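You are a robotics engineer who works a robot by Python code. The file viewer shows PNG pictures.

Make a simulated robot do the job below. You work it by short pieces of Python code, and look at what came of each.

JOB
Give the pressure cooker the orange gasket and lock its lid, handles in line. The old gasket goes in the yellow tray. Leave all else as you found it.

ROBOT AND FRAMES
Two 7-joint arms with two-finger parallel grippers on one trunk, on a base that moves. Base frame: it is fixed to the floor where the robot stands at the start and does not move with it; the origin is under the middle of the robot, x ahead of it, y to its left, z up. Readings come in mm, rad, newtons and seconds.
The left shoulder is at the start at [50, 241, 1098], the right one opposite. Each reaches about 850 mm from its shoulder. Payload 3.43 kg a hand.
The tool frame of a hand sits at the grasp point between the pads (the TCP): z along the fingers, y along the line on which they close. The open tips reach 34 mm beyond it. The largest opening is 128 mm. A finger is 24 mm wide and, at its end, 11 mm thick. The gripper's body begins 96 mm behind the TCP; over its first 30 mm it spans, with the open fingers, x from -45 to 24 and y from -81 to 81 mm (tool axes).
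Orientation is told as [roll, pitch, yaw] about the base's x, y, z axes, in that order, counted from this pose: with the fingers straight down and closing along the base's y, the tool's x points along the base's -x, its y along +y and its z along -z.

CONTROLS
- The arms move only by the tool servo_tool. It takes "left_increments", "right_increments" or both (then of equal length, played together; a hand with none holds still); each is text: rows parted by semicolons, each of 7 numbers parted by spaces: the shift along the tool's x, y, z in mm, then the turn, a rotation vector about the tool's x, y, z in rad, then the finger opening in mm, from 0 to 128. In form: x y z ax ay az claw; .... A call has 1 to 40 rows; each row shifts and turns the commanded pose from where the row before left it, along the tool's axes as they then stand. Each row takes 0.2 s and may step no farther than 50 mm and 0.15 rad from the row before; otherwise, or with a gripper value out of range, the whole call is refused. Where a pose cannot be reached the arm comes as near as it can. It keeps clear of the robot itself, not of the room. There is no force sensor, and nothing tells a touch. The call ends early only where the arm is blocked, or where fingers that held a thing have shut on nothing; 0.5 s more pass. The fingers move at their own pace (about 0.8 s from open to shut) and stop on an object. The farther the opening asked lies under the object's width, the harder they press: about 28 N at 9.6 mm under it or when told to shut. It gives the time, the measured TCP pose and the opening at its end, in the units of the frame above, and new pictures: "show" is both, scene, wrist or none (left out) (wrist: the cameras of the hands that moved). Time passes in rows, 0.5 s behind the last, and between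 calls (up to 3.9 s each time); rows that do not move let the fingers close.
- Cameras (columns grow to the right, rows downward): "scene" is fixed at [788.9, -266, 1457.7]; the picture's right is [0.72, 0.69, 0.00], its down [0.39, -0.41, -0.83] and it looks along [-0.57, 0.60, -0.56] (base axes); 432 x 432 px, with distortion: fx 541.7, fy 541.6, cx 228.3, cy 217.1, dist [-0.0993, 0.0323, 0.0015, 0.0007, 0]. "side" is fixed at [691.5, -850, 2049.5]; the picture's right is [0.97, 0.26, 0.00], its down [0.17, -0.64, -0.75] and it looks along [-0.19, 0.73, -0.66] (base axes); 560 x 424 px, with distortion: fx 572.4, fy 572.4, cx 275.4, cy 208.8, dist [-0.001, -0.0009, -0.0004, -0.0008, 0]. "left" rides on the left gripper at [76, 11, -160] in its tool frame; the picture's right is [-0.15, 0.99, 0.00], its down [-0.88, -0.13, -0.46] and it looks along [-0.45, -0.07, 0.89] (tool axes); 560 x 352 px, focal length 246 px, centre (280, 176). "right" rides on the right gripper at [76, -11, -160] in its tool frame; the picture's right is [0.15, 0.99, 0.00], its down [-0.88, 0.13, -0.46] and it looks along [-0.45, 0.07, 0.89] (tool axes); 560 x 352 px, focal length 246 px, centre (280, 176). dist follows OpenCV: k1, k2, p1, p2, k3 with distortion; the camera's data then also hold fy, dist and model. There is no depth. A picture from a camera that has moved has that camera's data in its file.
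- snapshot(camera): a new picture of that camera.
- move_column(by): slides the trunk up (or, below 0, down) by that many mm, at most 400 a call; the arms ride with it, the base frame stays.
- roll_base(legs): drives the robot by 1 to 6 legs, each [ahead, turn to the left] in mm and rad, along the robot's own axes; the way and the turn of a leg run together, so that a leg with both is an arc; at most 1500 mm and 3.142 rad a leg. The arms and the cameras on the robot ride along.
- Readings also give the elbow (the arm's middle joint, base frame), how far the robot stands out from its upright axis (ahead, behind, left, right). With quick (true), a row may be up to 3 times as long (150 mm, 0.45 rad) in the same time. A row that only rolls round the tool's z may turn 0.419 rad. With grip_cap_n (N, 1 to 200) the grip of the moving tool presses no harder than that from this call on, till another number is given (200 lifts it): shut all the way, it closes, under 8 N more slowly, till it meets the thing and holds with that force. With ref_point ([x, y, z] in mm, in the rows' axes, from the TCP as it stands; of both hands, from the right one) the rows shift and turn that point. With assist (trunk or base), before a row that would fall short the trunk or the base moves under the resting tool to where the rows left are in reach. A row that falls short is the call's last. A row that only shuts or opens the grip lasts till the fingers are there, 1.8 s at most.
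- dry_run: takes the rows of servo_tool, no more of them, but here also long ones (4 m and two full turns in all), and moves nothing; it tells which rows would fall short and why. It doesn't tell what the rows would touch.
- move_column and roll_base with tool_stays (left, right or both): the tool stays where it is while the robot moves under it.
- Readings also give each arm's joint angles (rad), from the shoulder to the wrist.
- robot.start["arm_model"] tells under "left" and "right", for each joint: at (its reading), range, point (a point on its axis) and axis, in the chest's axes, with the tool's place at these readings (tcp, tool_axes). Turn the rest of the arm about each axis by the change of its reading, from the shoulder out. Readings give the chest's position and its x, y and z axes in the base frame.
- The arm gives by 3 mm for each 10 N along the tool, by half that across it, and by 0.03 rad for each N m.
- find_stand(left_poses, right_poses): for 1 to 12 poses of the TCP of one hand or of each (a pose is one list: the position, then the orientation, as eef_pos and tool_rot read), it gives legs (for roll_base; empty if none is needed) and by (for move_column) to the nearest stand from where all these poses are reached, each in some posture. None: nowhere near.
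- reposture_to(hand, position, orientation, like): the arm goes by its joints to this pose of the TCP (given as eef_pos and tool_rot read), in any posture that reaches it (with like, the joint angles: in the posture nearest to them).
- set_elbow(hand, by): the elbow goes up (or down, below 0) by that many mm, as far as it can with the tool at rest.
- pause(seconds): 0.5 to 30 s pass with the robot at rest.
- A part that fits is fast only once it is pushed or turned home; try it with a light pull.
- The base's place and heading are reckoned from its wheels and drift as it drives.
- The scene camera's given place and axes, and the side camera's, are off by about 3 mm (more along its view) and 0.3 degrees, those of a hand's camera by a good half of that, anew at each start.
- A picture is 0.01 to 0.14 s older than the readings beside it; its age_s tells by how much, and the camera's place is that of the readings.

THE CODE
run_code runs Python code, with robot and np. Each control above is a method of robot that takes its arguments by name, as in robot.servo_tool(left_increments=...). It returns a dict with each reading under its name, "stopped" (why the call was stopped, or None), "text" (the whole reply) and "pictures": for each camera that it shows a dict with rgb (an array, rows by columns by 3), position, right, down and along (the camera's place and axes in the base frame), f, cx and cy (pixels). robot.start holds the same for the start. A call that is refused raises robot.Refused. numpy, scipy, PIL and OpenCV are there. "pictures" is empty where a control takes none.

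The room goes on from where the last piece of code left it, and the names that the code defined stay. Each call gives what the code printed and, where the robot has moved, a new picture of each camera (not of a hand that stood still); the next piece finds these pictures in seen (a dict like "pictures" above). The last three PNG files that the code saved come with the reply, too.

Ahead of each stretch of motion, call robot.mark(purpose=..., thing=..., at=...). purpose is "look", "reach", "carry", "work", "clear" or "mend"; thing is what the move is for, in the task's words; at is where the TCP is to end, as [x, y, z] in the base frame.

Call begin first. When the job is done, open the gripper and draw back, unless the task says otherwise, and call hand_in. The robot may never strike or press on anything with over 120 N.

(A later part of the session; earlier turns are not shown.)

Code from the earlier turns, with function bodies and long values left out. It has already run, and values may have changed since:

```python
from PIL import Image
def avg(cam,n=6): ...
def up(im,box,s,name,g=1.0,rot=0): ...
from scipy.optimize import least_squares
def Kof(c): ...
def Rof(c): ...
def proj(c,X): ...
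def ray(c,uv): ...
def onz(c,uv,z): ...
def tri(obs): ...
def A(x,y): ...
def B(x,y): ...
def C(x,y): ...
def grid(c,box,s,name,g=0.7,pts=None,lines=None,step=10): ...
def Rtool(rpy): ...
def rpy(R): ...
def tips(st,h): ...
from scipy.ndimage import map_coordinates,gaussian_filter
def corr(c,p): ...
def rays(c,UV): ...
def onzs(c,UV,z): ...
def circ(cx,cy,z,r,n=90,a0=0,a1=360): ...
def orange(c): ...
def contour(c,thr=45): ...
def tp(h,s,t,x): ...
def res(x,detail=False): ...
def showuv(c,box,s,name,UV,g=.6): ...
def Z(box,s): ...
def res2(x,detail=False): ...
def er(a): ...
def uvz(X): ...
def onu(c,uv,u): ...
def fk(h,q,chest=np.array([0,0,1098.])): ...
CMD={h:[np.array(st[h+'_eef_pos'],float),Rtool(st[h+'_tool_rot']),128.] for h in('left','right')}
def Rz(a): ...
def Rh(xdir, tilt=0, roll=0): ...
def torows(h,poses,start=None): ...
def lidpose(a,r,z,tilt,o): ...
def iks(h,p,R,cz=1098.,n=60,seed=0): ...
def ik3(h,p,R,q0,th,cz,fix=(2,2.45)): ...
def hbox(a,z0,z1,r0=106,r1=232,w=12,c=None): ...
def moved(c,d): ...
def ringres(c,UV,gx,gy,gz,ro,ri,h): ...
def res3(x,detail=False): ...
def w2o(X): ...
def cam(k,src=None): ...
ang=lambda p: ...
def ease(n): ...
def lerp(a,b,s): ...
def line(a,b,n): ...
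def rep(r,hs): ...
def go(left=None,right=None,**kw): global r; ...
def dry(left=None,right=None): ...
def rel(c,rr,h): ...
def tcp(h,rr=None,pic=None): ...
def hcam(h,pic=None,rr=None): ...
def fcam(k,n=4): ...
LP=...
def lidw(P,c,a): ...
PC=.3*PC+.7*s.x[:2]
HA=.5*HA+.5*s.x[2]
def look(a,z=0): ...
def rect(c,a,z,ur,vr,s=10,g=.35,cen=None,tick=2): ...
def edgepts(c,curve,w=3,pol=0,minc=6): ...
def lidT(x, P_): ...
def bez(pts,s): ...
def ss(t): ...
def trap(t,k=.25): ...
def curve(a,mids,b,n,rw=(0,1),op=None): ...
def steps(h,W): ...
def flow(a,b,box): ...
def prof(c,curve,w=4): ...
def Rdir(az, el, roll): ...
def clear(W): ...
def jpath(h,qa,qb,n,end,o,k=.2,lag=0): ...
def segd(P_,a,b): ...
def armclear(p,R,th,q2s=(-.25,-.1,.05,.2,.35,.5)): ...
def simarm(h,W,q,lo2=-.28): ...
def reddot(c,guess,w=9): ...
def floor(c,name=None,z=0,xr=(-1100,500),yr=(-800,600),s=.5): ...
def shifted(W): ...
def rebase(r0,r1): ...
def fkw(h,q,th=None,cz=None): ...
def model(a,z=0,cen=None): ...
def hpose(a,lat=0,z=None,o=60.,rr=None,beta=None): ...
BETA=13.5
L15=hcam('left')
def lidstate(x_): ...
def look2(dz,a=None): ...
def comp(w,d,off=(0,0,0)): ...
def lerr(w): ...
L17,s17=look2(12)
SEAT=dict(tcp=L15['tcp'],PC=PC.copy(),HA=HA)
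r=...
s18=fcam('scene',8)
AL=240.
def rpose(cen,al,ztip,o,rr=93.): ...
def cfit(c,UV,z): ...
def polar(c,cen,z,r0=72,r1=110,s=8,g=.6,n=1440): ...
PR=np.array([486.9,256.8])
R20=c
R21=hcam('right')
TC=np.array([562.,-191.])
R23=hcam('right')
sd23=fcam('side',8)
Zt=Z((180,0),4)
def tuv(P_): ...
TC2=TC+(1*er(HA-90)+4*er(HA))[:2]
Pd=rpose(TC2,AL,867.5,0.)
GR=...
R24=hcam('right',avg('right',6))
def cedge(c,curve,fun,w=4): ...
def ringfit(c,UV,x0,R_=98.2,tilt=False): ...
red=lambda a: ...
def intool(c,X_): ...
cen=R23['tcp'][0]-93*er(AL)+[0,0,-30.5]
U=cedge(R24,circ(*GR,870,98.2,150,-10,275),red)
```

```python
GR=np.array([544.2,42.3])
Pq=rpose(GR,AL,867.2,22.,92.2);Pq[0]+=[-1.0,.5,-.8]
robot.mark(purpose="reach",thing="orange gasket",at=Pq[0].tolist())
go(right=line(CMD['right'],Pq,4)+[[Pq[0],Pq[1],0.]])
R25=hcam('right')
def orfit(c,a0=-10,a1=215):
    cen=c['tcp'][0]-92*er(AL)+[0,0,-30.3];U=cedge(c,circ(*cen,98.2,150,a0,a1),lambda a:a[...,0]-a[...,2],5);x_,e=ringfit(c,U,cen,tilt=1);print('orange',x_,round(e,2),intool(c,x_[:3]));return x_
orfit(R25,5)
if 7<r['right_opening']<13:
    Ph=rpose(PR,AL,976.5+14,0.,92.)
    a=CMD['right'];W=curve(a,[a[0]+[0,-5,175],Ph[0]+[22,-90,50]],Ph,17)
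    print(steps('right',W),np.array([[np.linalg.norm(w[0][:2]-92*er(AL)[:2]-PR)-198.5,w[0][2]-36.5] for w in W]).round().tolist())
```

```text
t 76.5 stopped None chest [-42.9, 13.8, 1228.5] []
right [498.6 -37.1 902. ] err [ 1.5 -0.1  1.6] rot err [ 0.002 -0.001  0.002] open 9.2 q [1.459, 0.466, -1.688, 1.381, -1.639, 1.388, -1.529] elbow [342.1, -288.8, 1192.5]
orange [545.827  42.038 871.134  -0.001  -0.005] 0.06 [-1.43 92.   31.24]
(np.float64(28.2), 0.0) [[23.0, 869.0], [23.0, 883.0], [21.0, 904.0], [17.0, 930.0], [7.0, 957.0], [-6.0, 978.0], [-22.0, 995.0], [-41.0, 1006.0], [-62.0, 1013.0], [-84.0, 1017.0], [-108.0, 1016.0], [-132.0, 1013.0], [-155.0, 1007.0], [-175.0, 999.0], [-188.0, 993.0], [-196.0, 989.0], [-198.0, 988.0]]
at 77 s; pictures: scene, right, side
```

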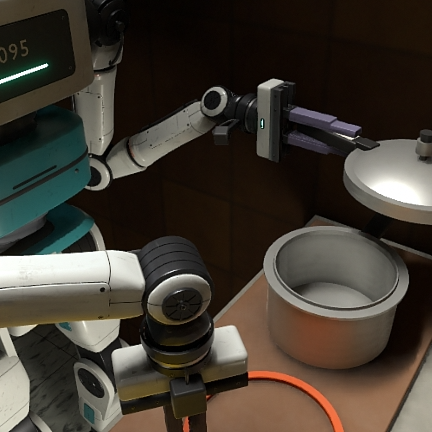

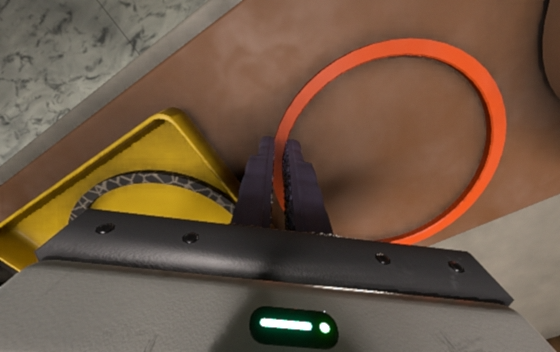

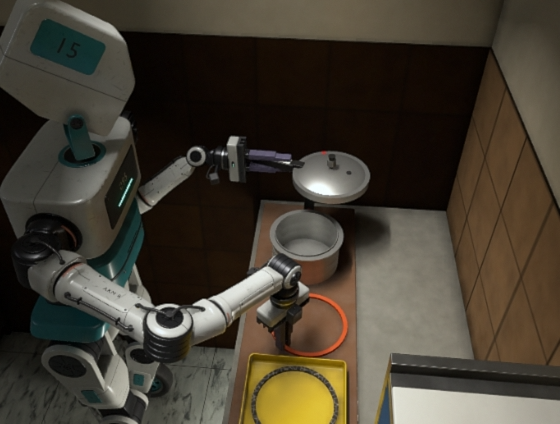

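```python
a=CMD['right'];W=curve(a,[a[0]+[0,-4,95],a[0]+[0,-30,195],Ph[0]+[22,-85,42]],Ph,18)
cl=np.array([[np.linalg.norm(w[0][:2]-92*er(AL)[:2]-PR)-198.5,w[0][2]-36.5] for w in W]);print(steps('right',W),cl.round().tolist())
if all((cl[:,0]>15)|(cl[:,1]>986)) and dry(right=W):
    robot.mark(purpose="carry",thing="orange gasket",at=Ph[0].tolist())
    go(right=W)
    R26=hcam('right',avg('right',6));s26=fcam('scene',6);orfit(R26,5)
    grid(R26,(230,20,530,260),5,'a.png',.7,step=20)
    grid(s26,(240,190,432,380),5,'b.png',.6,step=20)
```

```text
(np.float64(31.3), 0.0) [[23.0, 867.0], [24.0, 876.0], [24.0, 892.0], [25.0, 913.0], [25.0, 938.0], [22.0, 962.0], [15.0, 982.0], [4.0, 998.0], [-12.0, 1010.0], [-33.0, 1018.0], [-58.0, 1021.0], [-86.0, 1020.0], [-116.0, 1015.0], [-147.0, 1008.0], [-170.0, 1000.0], [-186.0, 993.0], [-196.0, 989.0], [-198.0, 988.0]]
at 77 s; pictures: none, as the robot has not moved
```

```python
if dry(right=W):
    robot.mark(purpose="carry",thing="orange gasket",at=Ph[0].tolist())
    go(right=W)
    R26=hcam('right',avg('right',6));s26=fcam('scene',6);orfit(R26,5)
    grid(R26,(230,20,530,260),5,'a.png',.7,step=20)
    grid(s26,(240,190,432,380),5,'b.png',.6,step=20)
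```

```text
every row is in reach
t 80.4 stopped None chest [-44.0, 14.8, 1224.3] []
right [ 440.8  178.5 1024.8] err [-0.1  1.4  0.3] rot err [-0.003  0.002 -0.   ] open 9.1 q [1.667, -0.15, -1.599, 0.951, -1.47, 1.592, -1.354] elbow [331.2, -103.5, 1250.3]
orange [487.502 255.869 995.428   0.025   0.009] 0.14 [-1.81 90.77 28.88]
at 80 s; pictures: scene, right, side, a.png, b.png
```

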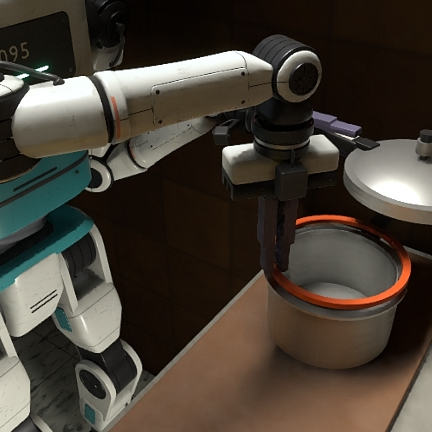

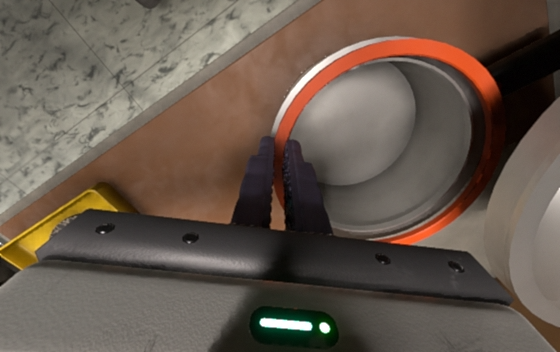

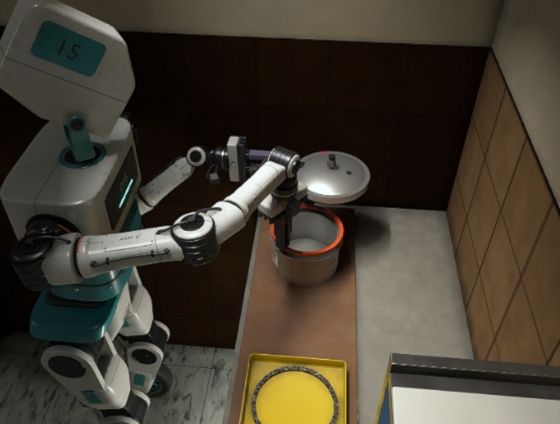

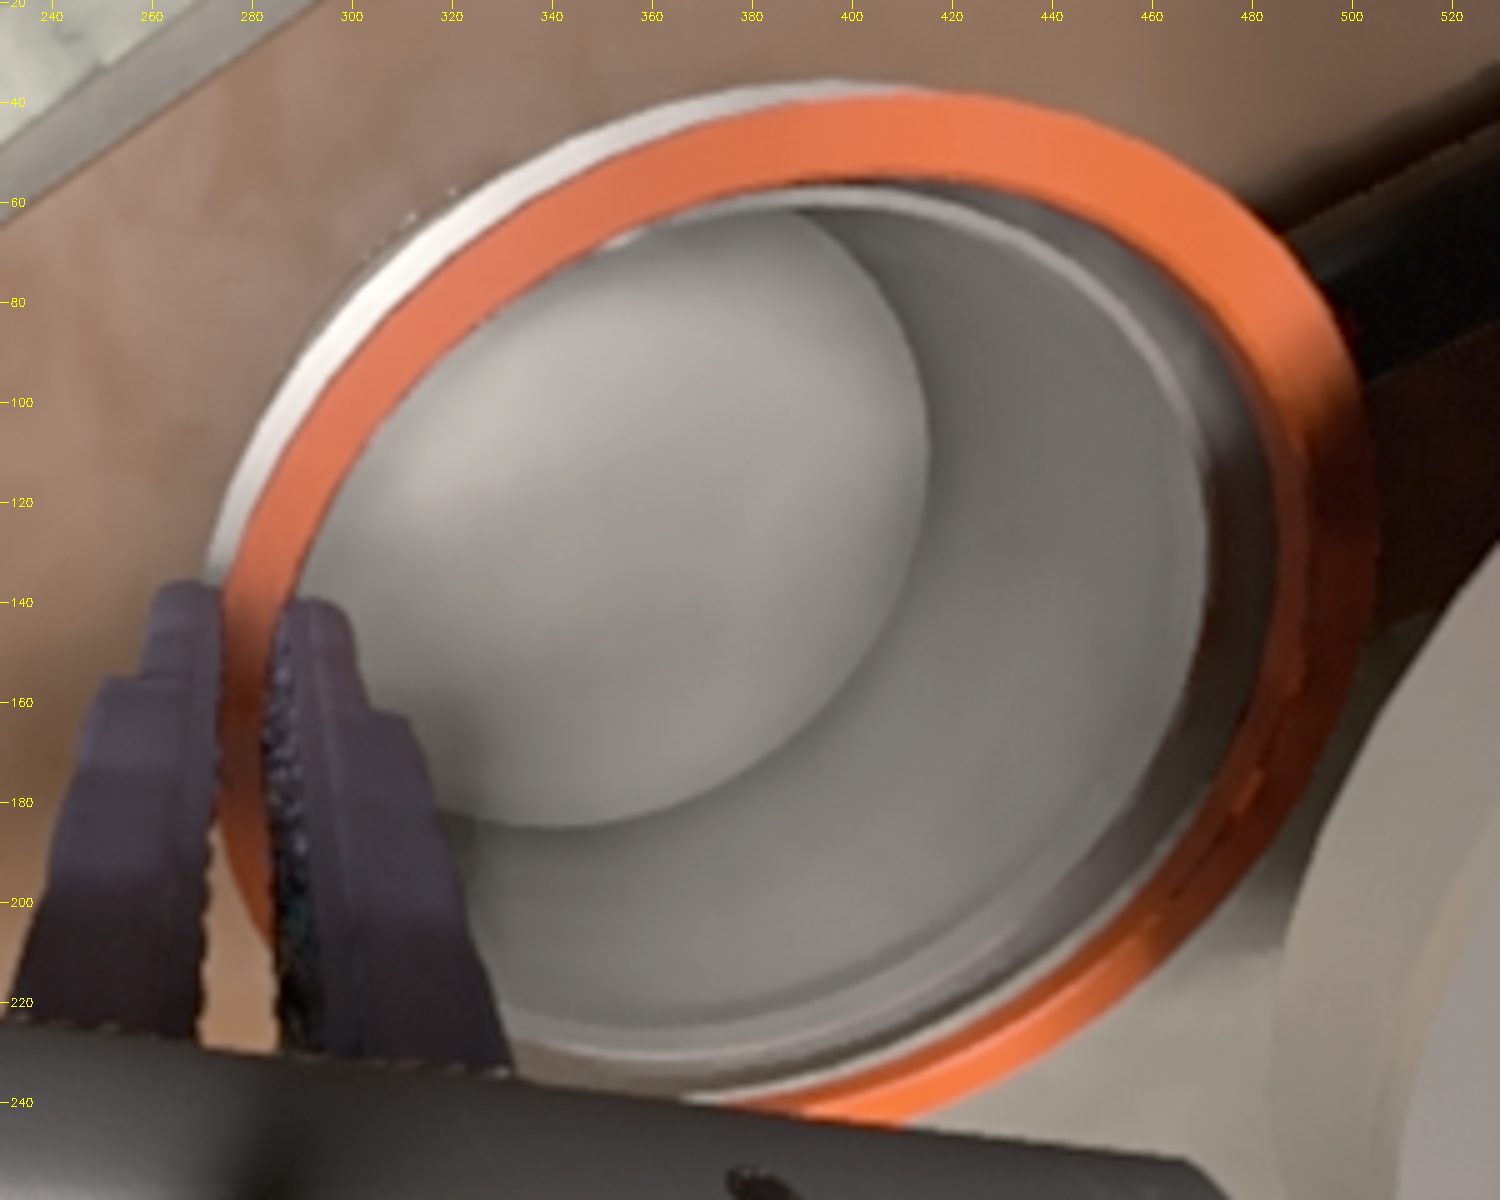

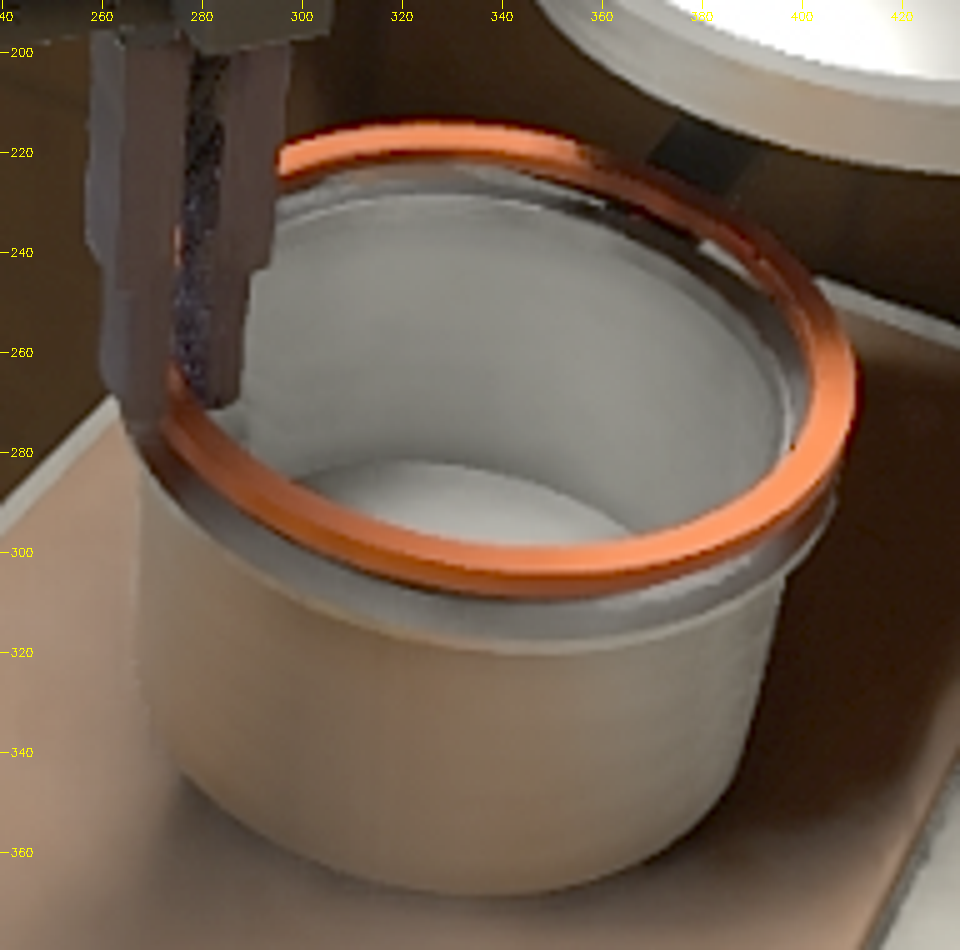

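```python
Zq=Z((230,20),5)
lip_mid=Zq([(830,196),(680,211),(950,214),(1080,281),(1170,385),(1199,480),(1202,560),(1175,700),(1000,930),(850,1018),(680,1057),(550,1050)])
for z in(974,976.4,978): print(z,cfit(R26,lip_mid,z))
cen=cfit(R26,lip_mid,976.4)[0][:2]
Image.fromarray(np.vstack([polar(R26,cen,976.4),polar(R21,cen,976.4),polar(R20,cen,976.4),polar(R26,cen,R26['tcp'][0][2]-31)])).save('a.png')
p,R=R26['tcp'];print(p,p+R@[-1.45,91.9,31],R21['tcp'][0],R20['tcp'][0])
```

```text
974 (array([487.365, 255.178,  85.588]), np.float64(0.23764679128480282))
976.4 (array([486.04 , 254.636,  84.622]), np.float64(0.23538917028639617))
978 (array([485.157, 254.275,  83.977]), np.float64(0.23388361414700398))
[ 440.574  178.288 1024.667] [487.749 257.024 993.3  ] [ 439.514  177.404 1010.407] [ 439.092  176.227 1010.193]
at 80 s; pictures: a.png
```

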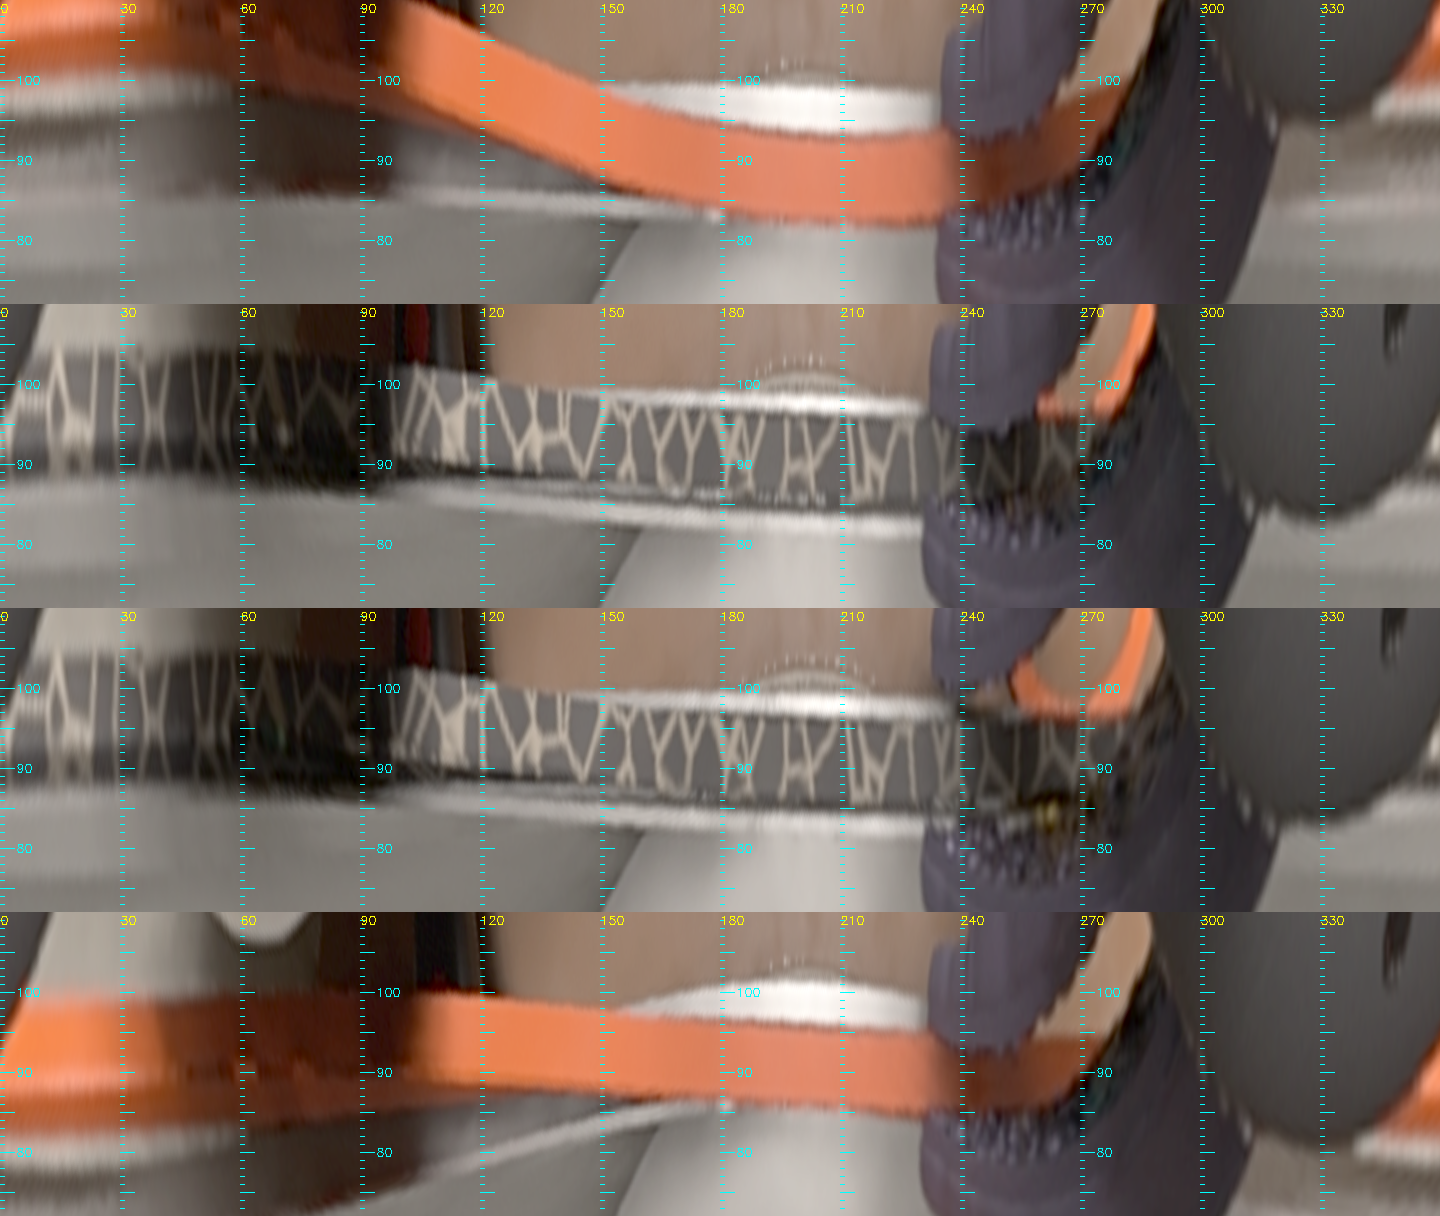

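```python
Ps=[CMD['right'][0]+[-1.5,-2.0,-9.5],CMD['right'][1],0.]
robot.mark(purpose="carry",thing="orange gasket",at=(Ps[0]+[0,0,-4.7]).tolist())
go(right=line(CMD['right'],Ps,4))
R27=hcam('right',avg('right',6));s27=fcam('scene',6)
def ringc(c): p,R=c['tcp'];return (p+R@[-1.45,91.9,31])
Image.fromarray(np.vstack([polar(R27,ringc(R27)[:2],976.4),polar(R21,ringc(R21)[:2],976.4),polar(R27,ringc(R27)[:2],ringc(R27)[2]),polar(R21,ringc(R21)[:2],ringc(R21)[2])])).save('a.png')
grid(s27,(240,190,432,380),5,'b.png',.6,step=20)
```

```text
t 81.5 stopped None chest [-44.0, 14.8, 1224.3] []
right [ 441.1  176.3 1014.3] err [ 1.7  1.2 -0.7] rot err [-0.001  0.     0.001] open 9.1 q [1.651, -0.138, -1.607, 0.972, -1.478, 1.576, -1.347] elbow [334.3, -104.7, 1248.0]
at 82 s; pictures: scene, right, side, a.png, b.png
```

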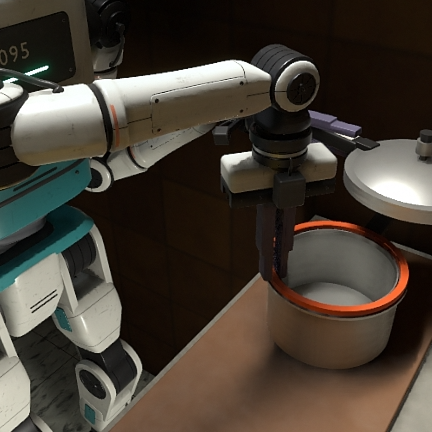

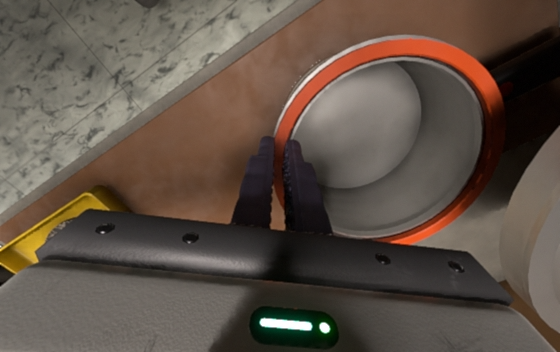

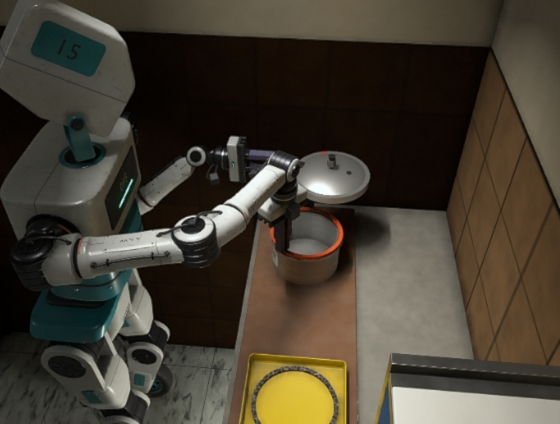

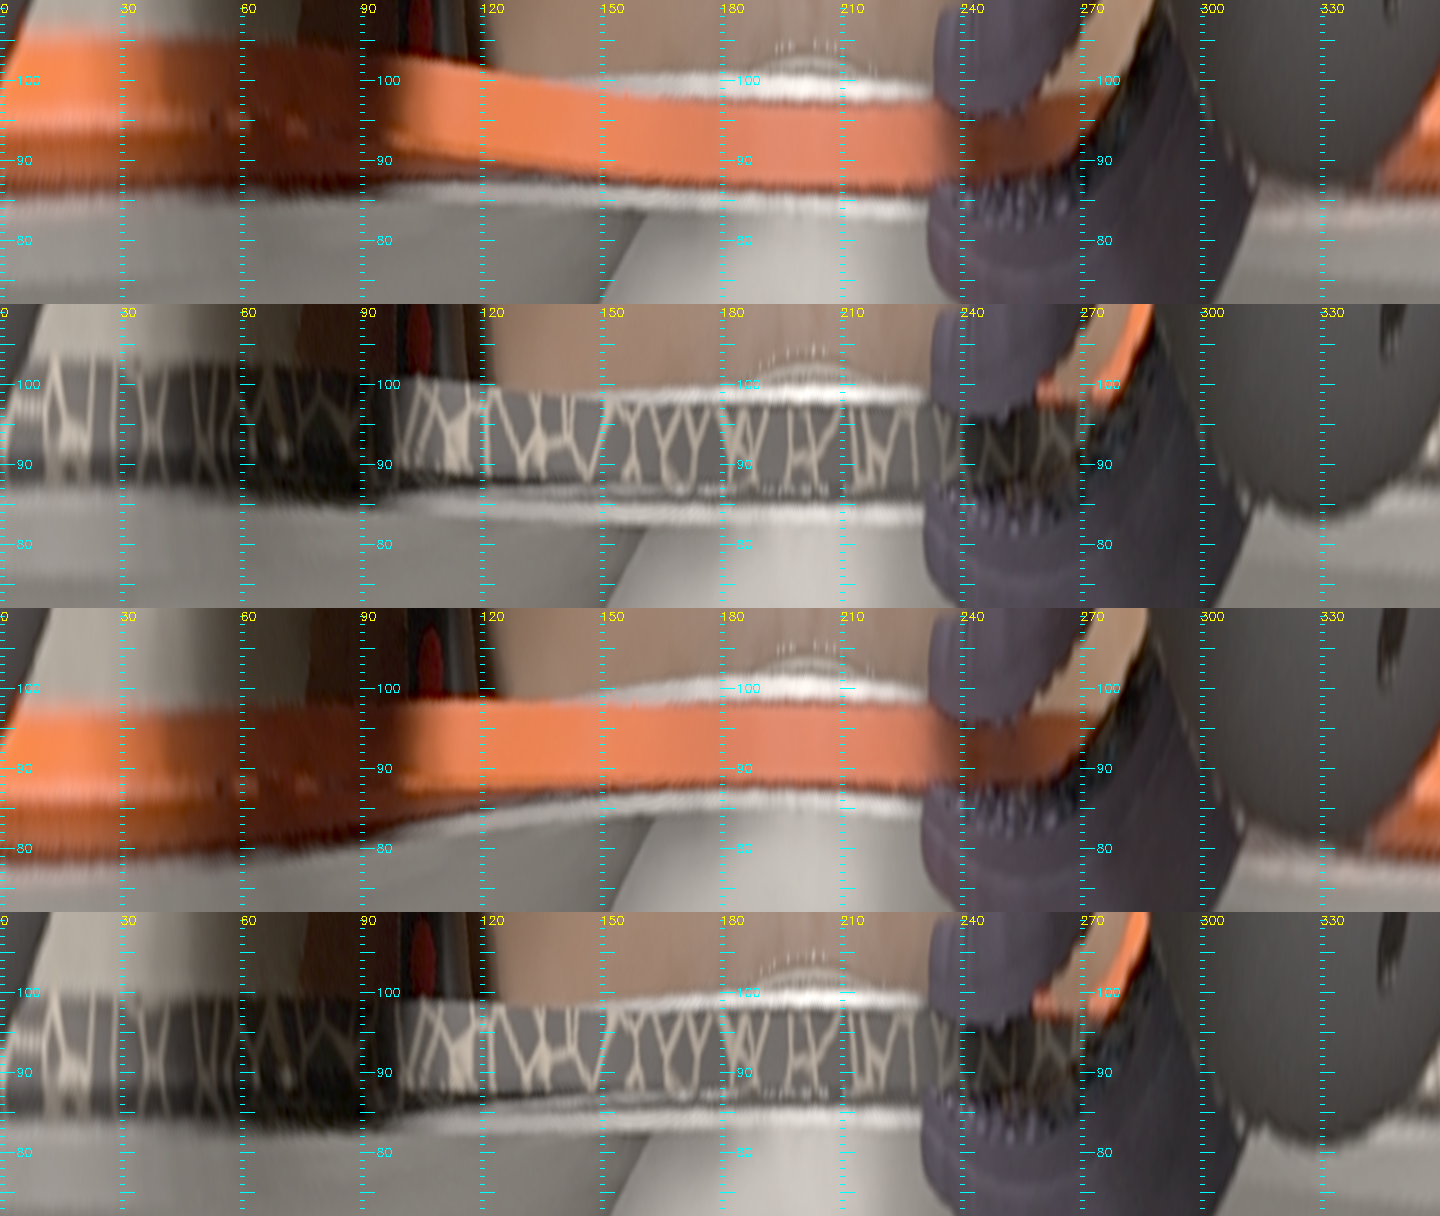

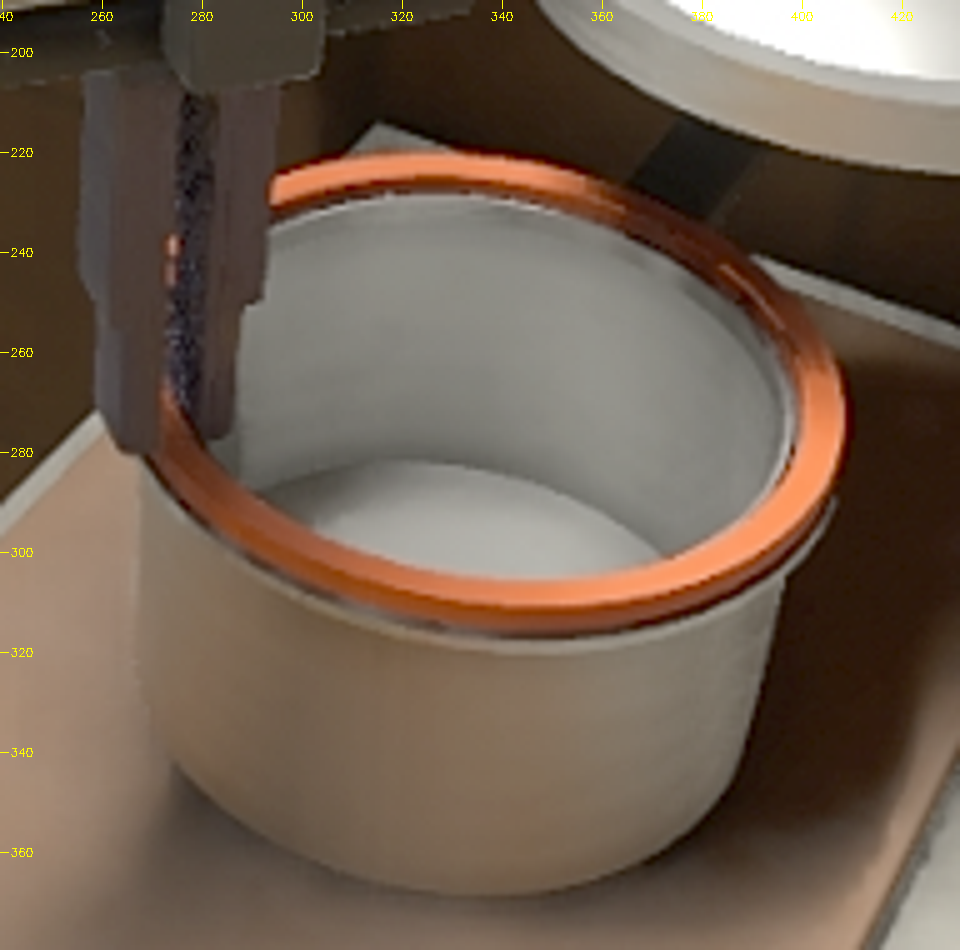

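```python
Ps=[CMD['right'][0]+0.5*er(150)+[0,0,-5.2],CMD['right'][1],0.]
robot.mark(purpose="carry",thing="orange gasket",at=Ps[0].tolist())
go(right=line(CMD['right'],Ps,3))
R28=hcam('right',avg('right',6));s28=fcam('scene',6)
Image.fromarray(np.vstack([polar(R28,ringc(R28)[:2],976.4),polar(R21,ringc(R21)[:2],976.4),polar(s28,PC+[-.5,0],978.1),polar(s18,PC+[-.5,0],978.1)])).save('a.png')
grid(R28,(230,20,530,260),4.5,'b.png',.7,step=20)
```

```text
t 82.3 stopped None chest [-44.1, 14.8, 1224.3] []
right [ 440.5  177.2 1010.9] err [1.5 1.8 1.1] rot err [ 0.001 -0.     0.001] open 9.1 q [1.644, -0.136, -1.611, 0.979, -1.482, 1.567, -1.342] elbow [331.8, -103.9, 1245.9]
at 82 s; pictures: scene, right, side, a.png, b.png
```

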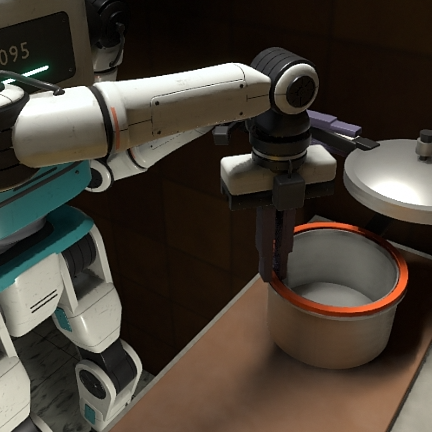

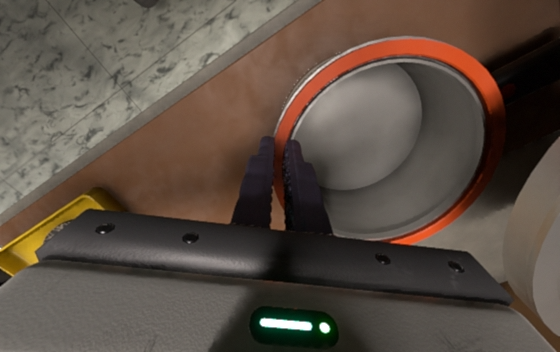

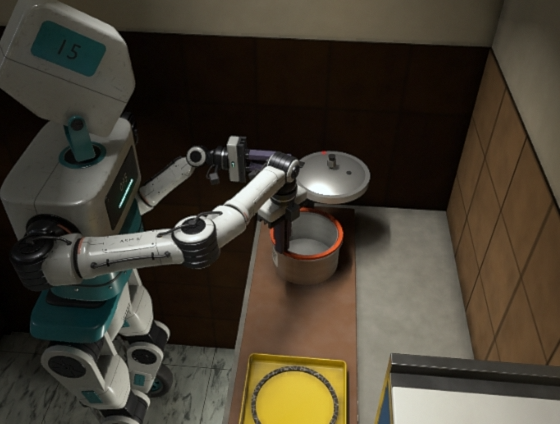

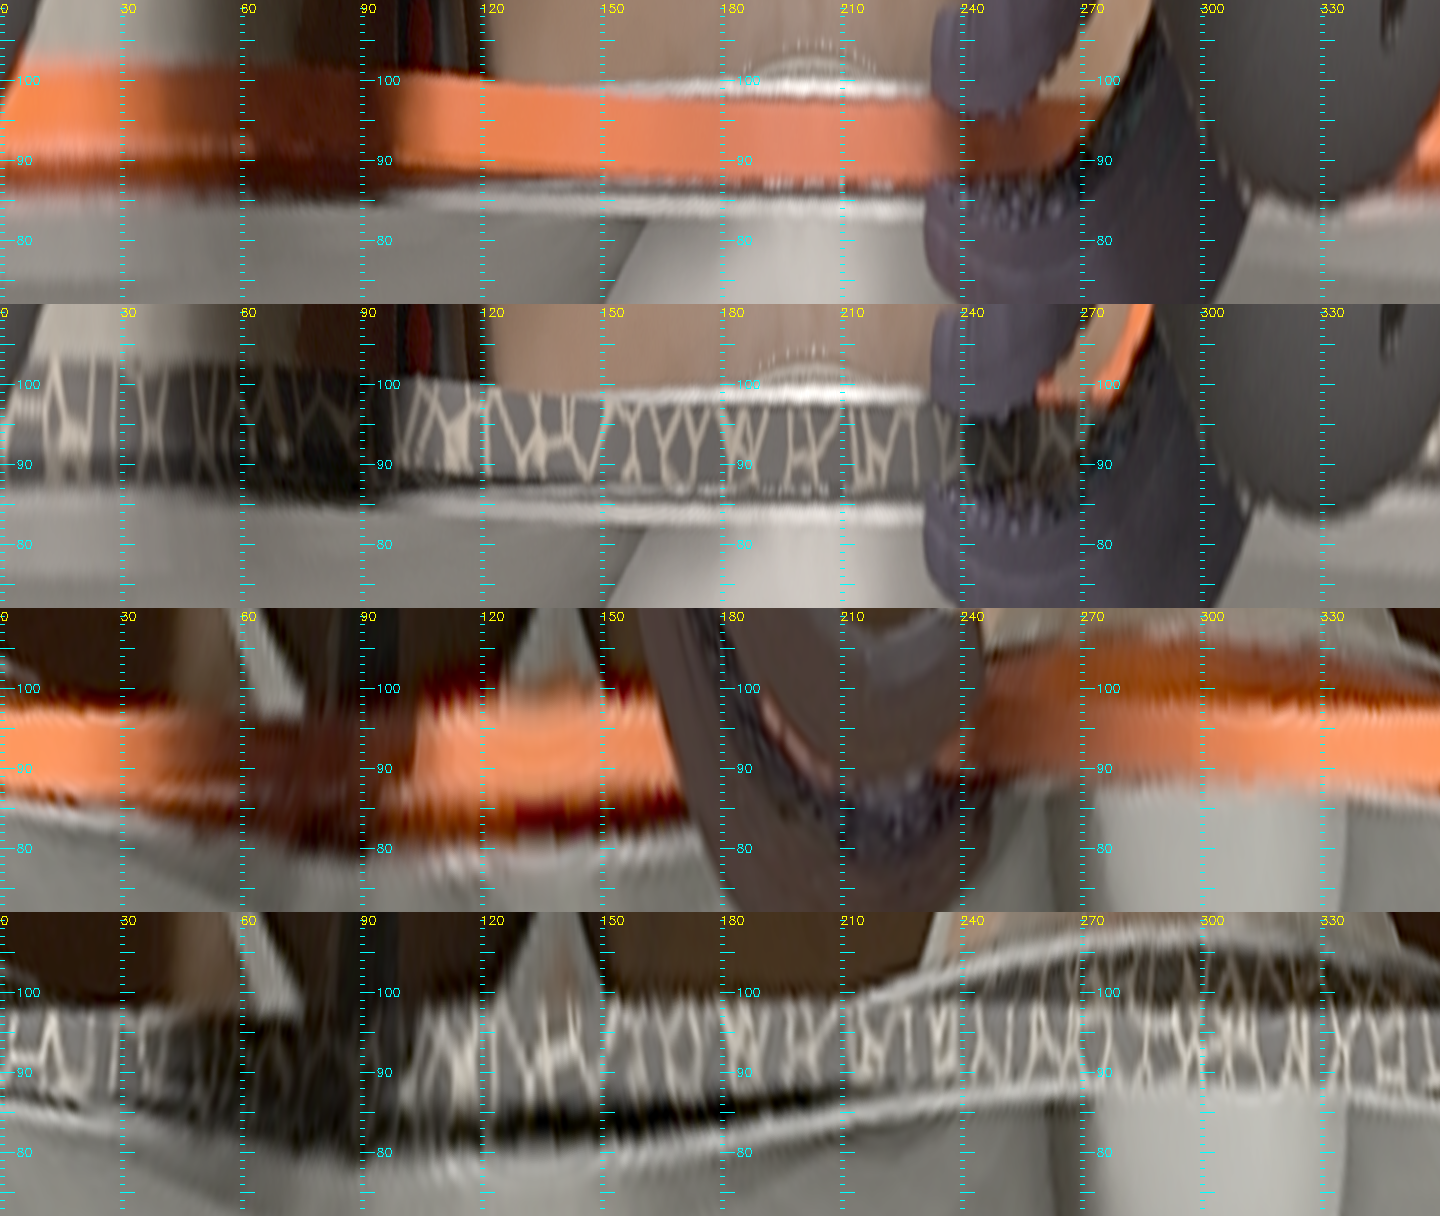

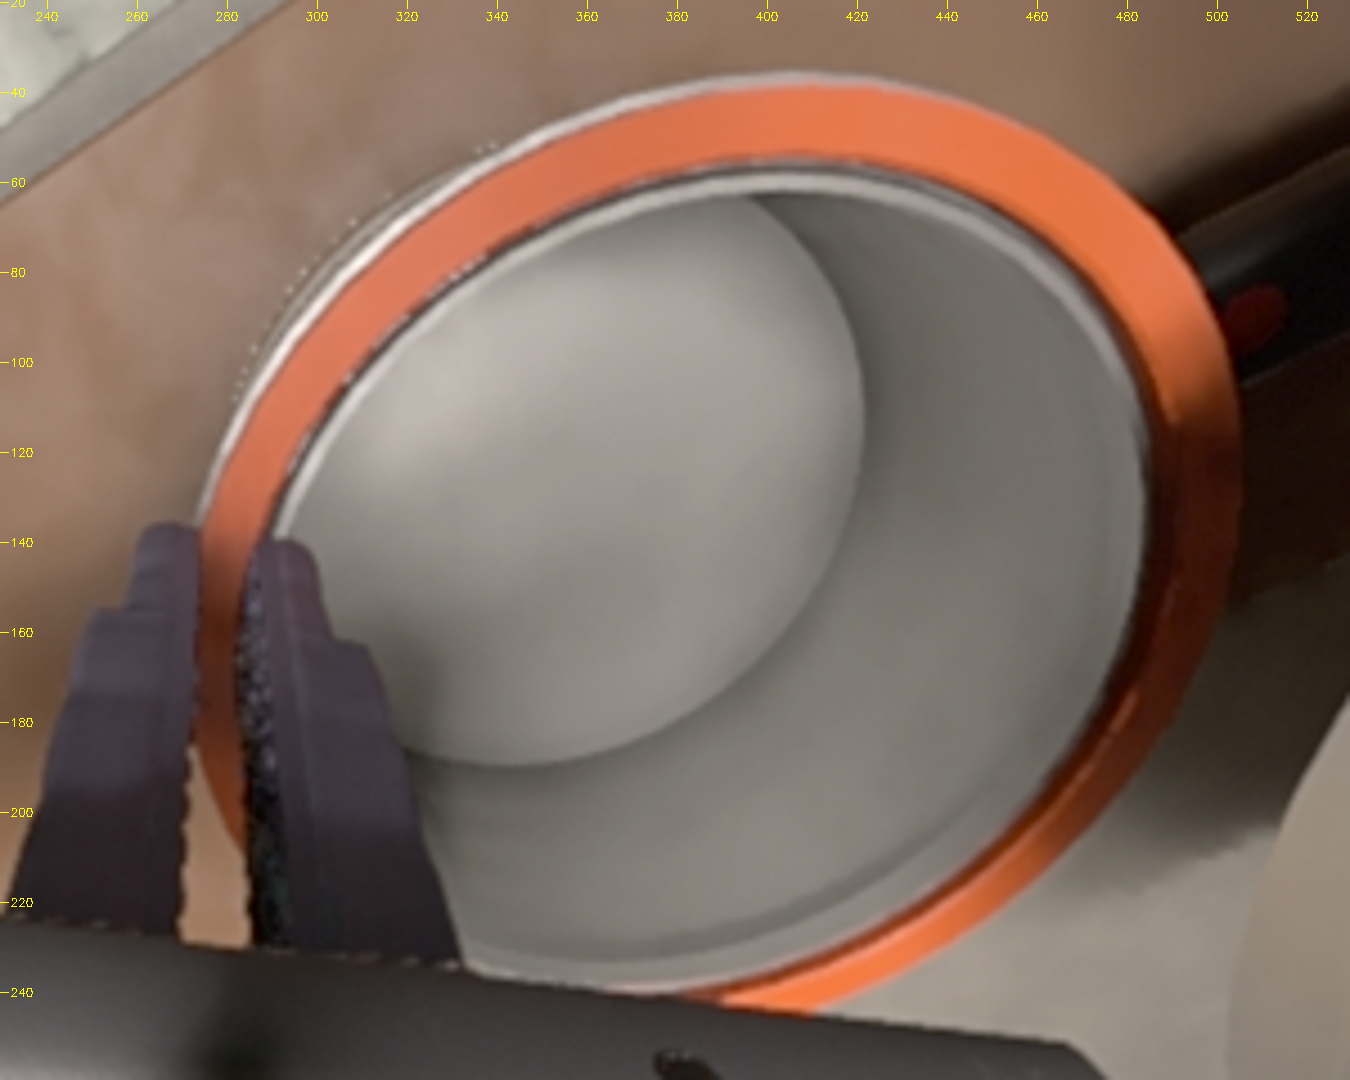

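```python
a=[CMD['right'][0],CMD['right'][1],24.]
Pw=[np.array([378,62,1085.]),a[1],70.]
W=[a]+curve(a,[a[0]+[0,0,70]],Pw,9,op=lambda t:24. if t<.35 else 70.)
robot.mark(purpose="clear",thing="orange gasket",at=Pw[0].tolist())
go(right=W,grip_cap_n=200);rep(r,['left'])
R29=hcam('right');s29=fcam('scene',8);L29=hcam('left')
Image.fromarray(np.vstack([polar(s29,PC+[-.5,0],978.1),polar(s18,PC+[-.5,0],978.1)])).save('a.png')
up(np.hstack([L15['rgb'][0:250,200:330],L17['rgb'][0:250,200:330],L29['rgb'][0:250,200:330]]),(0,0,390,250),4,'b.png',.5)
print(SEAT)
```

```text
t 85.2 stopped None chest [-44.3, 14.9, 1223.3] []
right [ 378.    62.6 1086.9] err [0.  0.6 1.9] rot err [-0.    -0.002  0.001] open 69.4 q [1.792, 0.284, -1.525, 1.637, -1.353, 1.663, -1.087] elbow [346.8, -235.5, 1289.4]
t 85.2 stopped None chest [-44.3, 14.9, 1223.3] []
left [ 368.6  417.2 1073.8] err [-3.   0.9 -2.8] rot err [-0.006 -0.001  0.004] open 24.2 q [-0.218, -0.042, 0.464, 2.377, 0.845, -0.723, 0.962] elbow [-80.1, 246.7, 913.9]
{'tcp': (array([345.343, 312.417, 980.987]), array([[-0.126,  0.002,  0.992],
       [-0.992, -0.003, -0.126],
       [ 0.003, -1.   ,  0.002]])), 'PC': array([490.139, 255.613]), 'HA': np.float64(99.18737594664427)}
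at 85 s; pictures: scene, right, side, a.png, b.png
```

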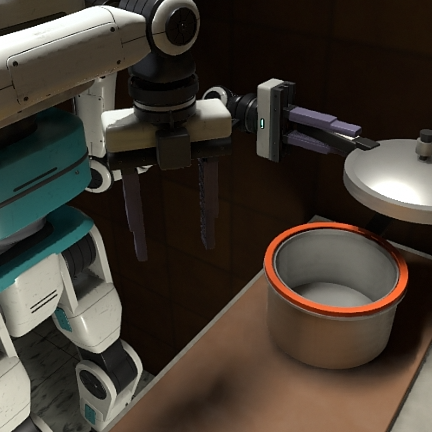

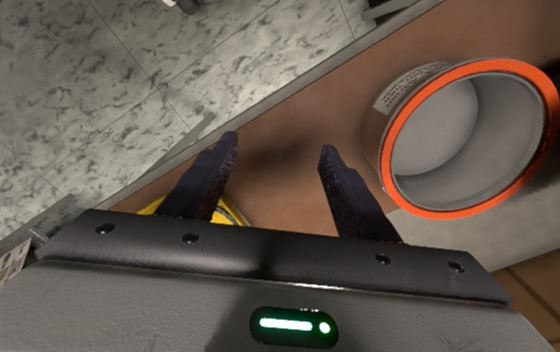

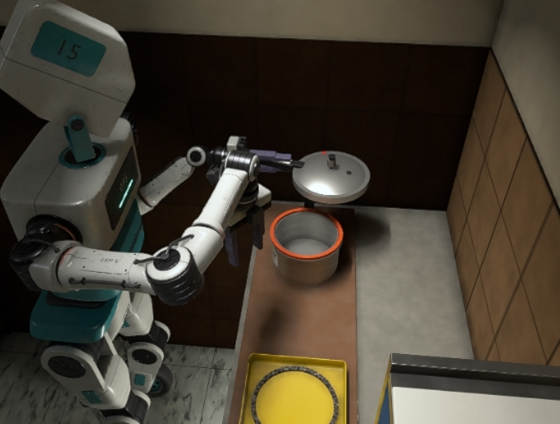

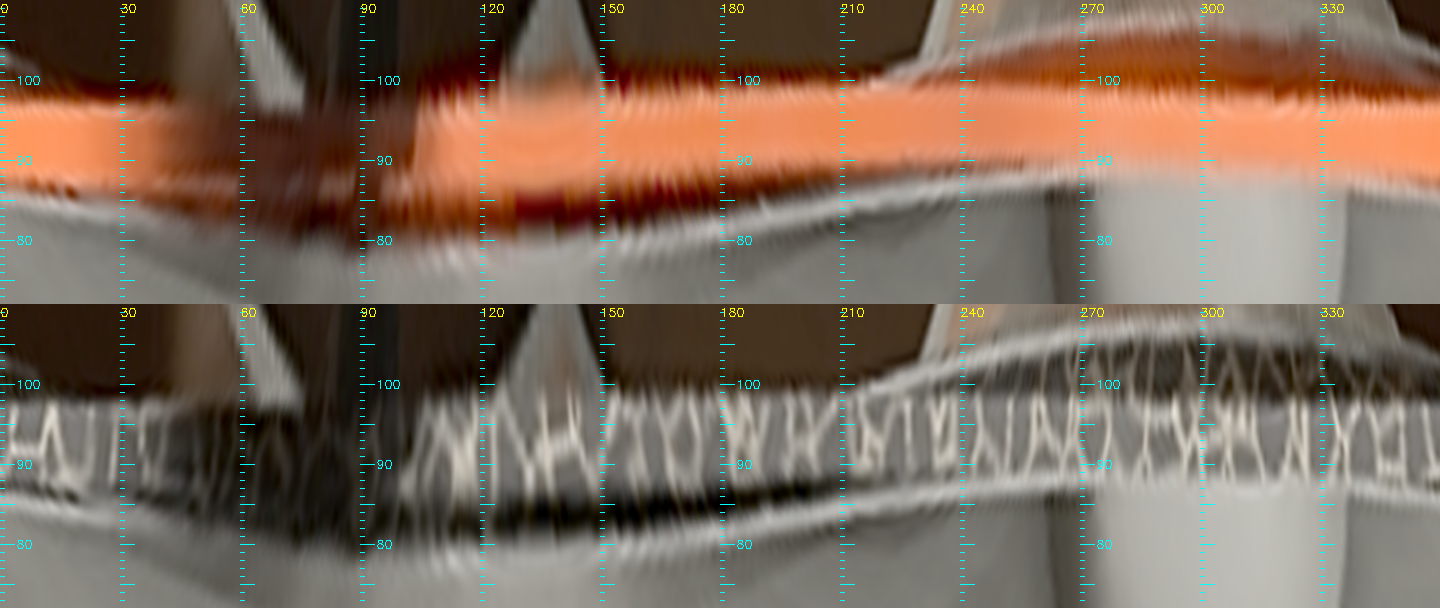

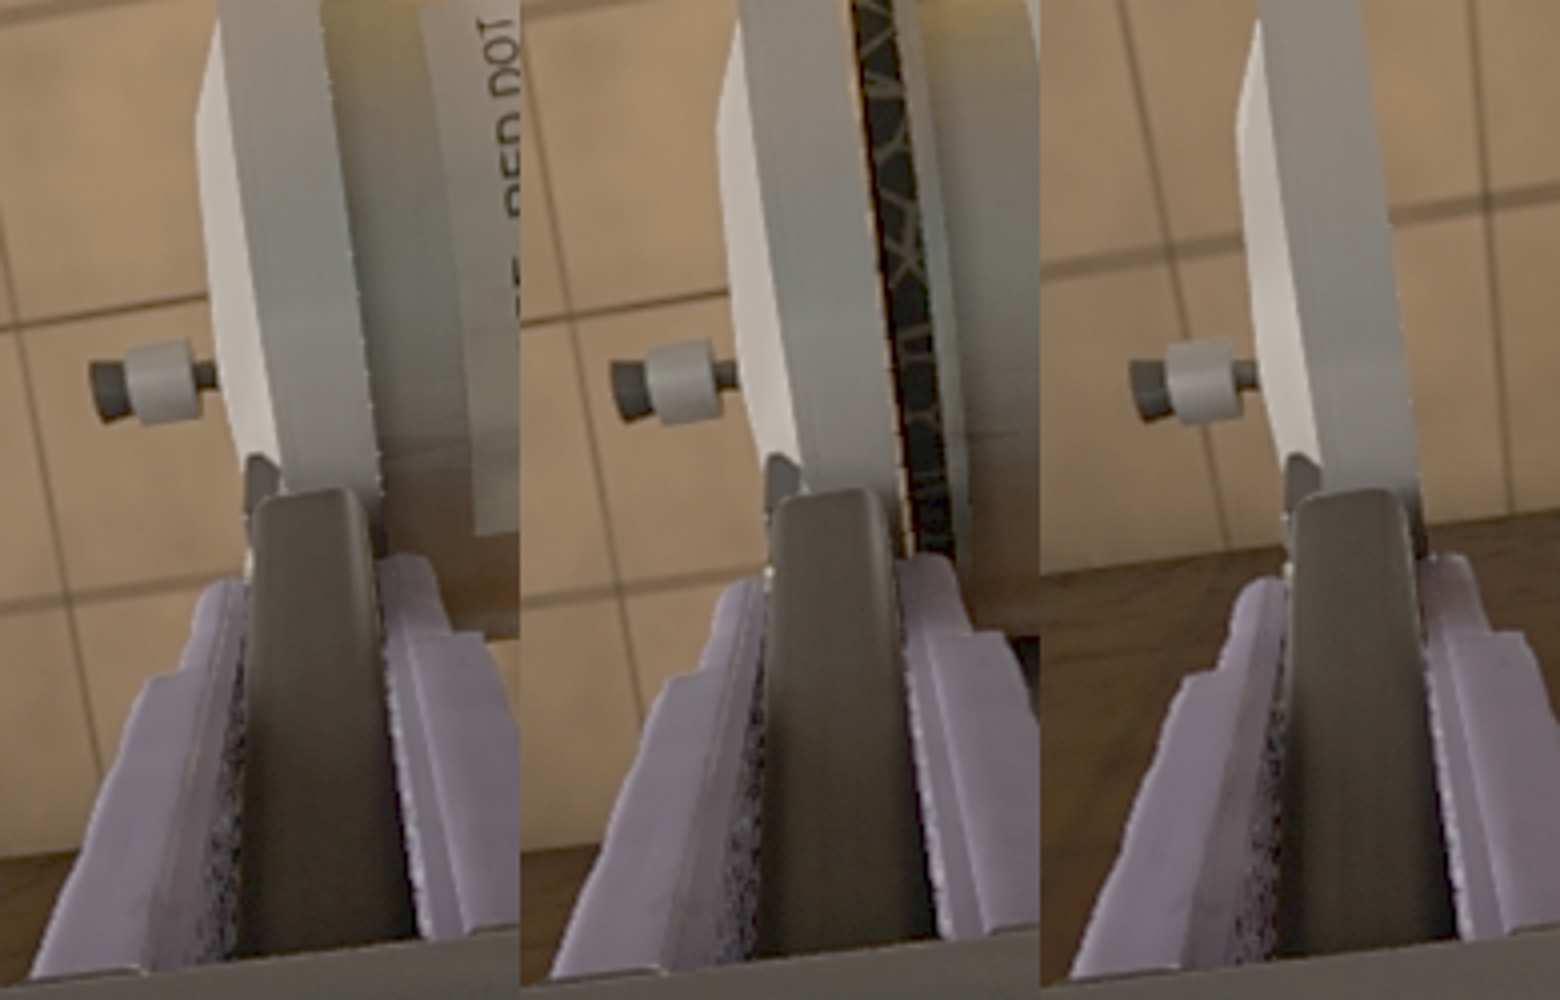

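```python
RS=Rdir(HA+60-180+BETA,0,-90)
PS=SEAT['tcp'][0]+[-2.8,0,0]
CMD['left'][0]=CMD['left'][0]+[-2,.5,-1.5]
Ph=[PS+[0,0,28],RS,0.]
a=CMD['left'];W=curve(a,[(a[0]+Ph[0])/2+[8,0,-8]],Ph,12)
CZ=1224.5
print(steps('left',W),simarm('left',W,r['left_joint angles'],-.04)[:,:4].round(2).tolist())
if dry(W+[[PS,RS,0.]]):
    robot.mark(purpose="carry",thing="lid of the pressure cooker",at=Ph[0].tolist())
    go(W)
    L30=hcam('left',avg('left',6));s30=fcam('scene',8);R30=hcam('right',avg('right',6));sd30=fcam('side',8)
    grid(L30,(200,0,460,260),4,'a.png',.5,step=20)
    grid(s30,(240,150,432,380),5,'b.png',.5,lines=model(HA+60,28,PC+[-.5,0])[:3],pts=lidw(LP,PC+[-.5,0],HA+60)+[0,0,28.6],step=20)
    grid(R30,(340,0,560,260),4,'c.png',.6,step=20)
```

```text
(np.float64(14.4), 0.025213717334628547) [[-0.22, -0.03, 0.46, 2.37], [-0.24, -0.03, 0.45, 2.37], [-0.27, -0.03, 0.42, 2.37], [-0.3, -0.03, 0.4, 2.36], [-0.34, -0.02, 0.37, 2.36], [-0.37, -0.02, 0.34, 2.36], [-0.41, -0.01, 0.32, 2.36], [-0.44, 0.0, 0.29, 2.35], [-0.47, 0.02, 0.26, 2.35], [-0.5, 0.03, 0.24, 2.35], [-0.51, 0.03, 0.23, 2.35], [-0.52, 0.03, 0.22, 2.35]]
every row is in reach
t 88.7 stopped None chest [-44.3, 14.7, 1223.3] []
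left [ 340.5  312.2 1008. ] err [-2.  -0.2 -1. ] rot err [-0.008  0.002  0.009] open 24.2 q [-0.532, 0.045, 0.215, 2.356, 1.171, -0.48, 0.614] elbow [-176.6, 254.9, 945.5]
at 89 s; pictures: scene, left, side, a.png, b.png, c.png
```

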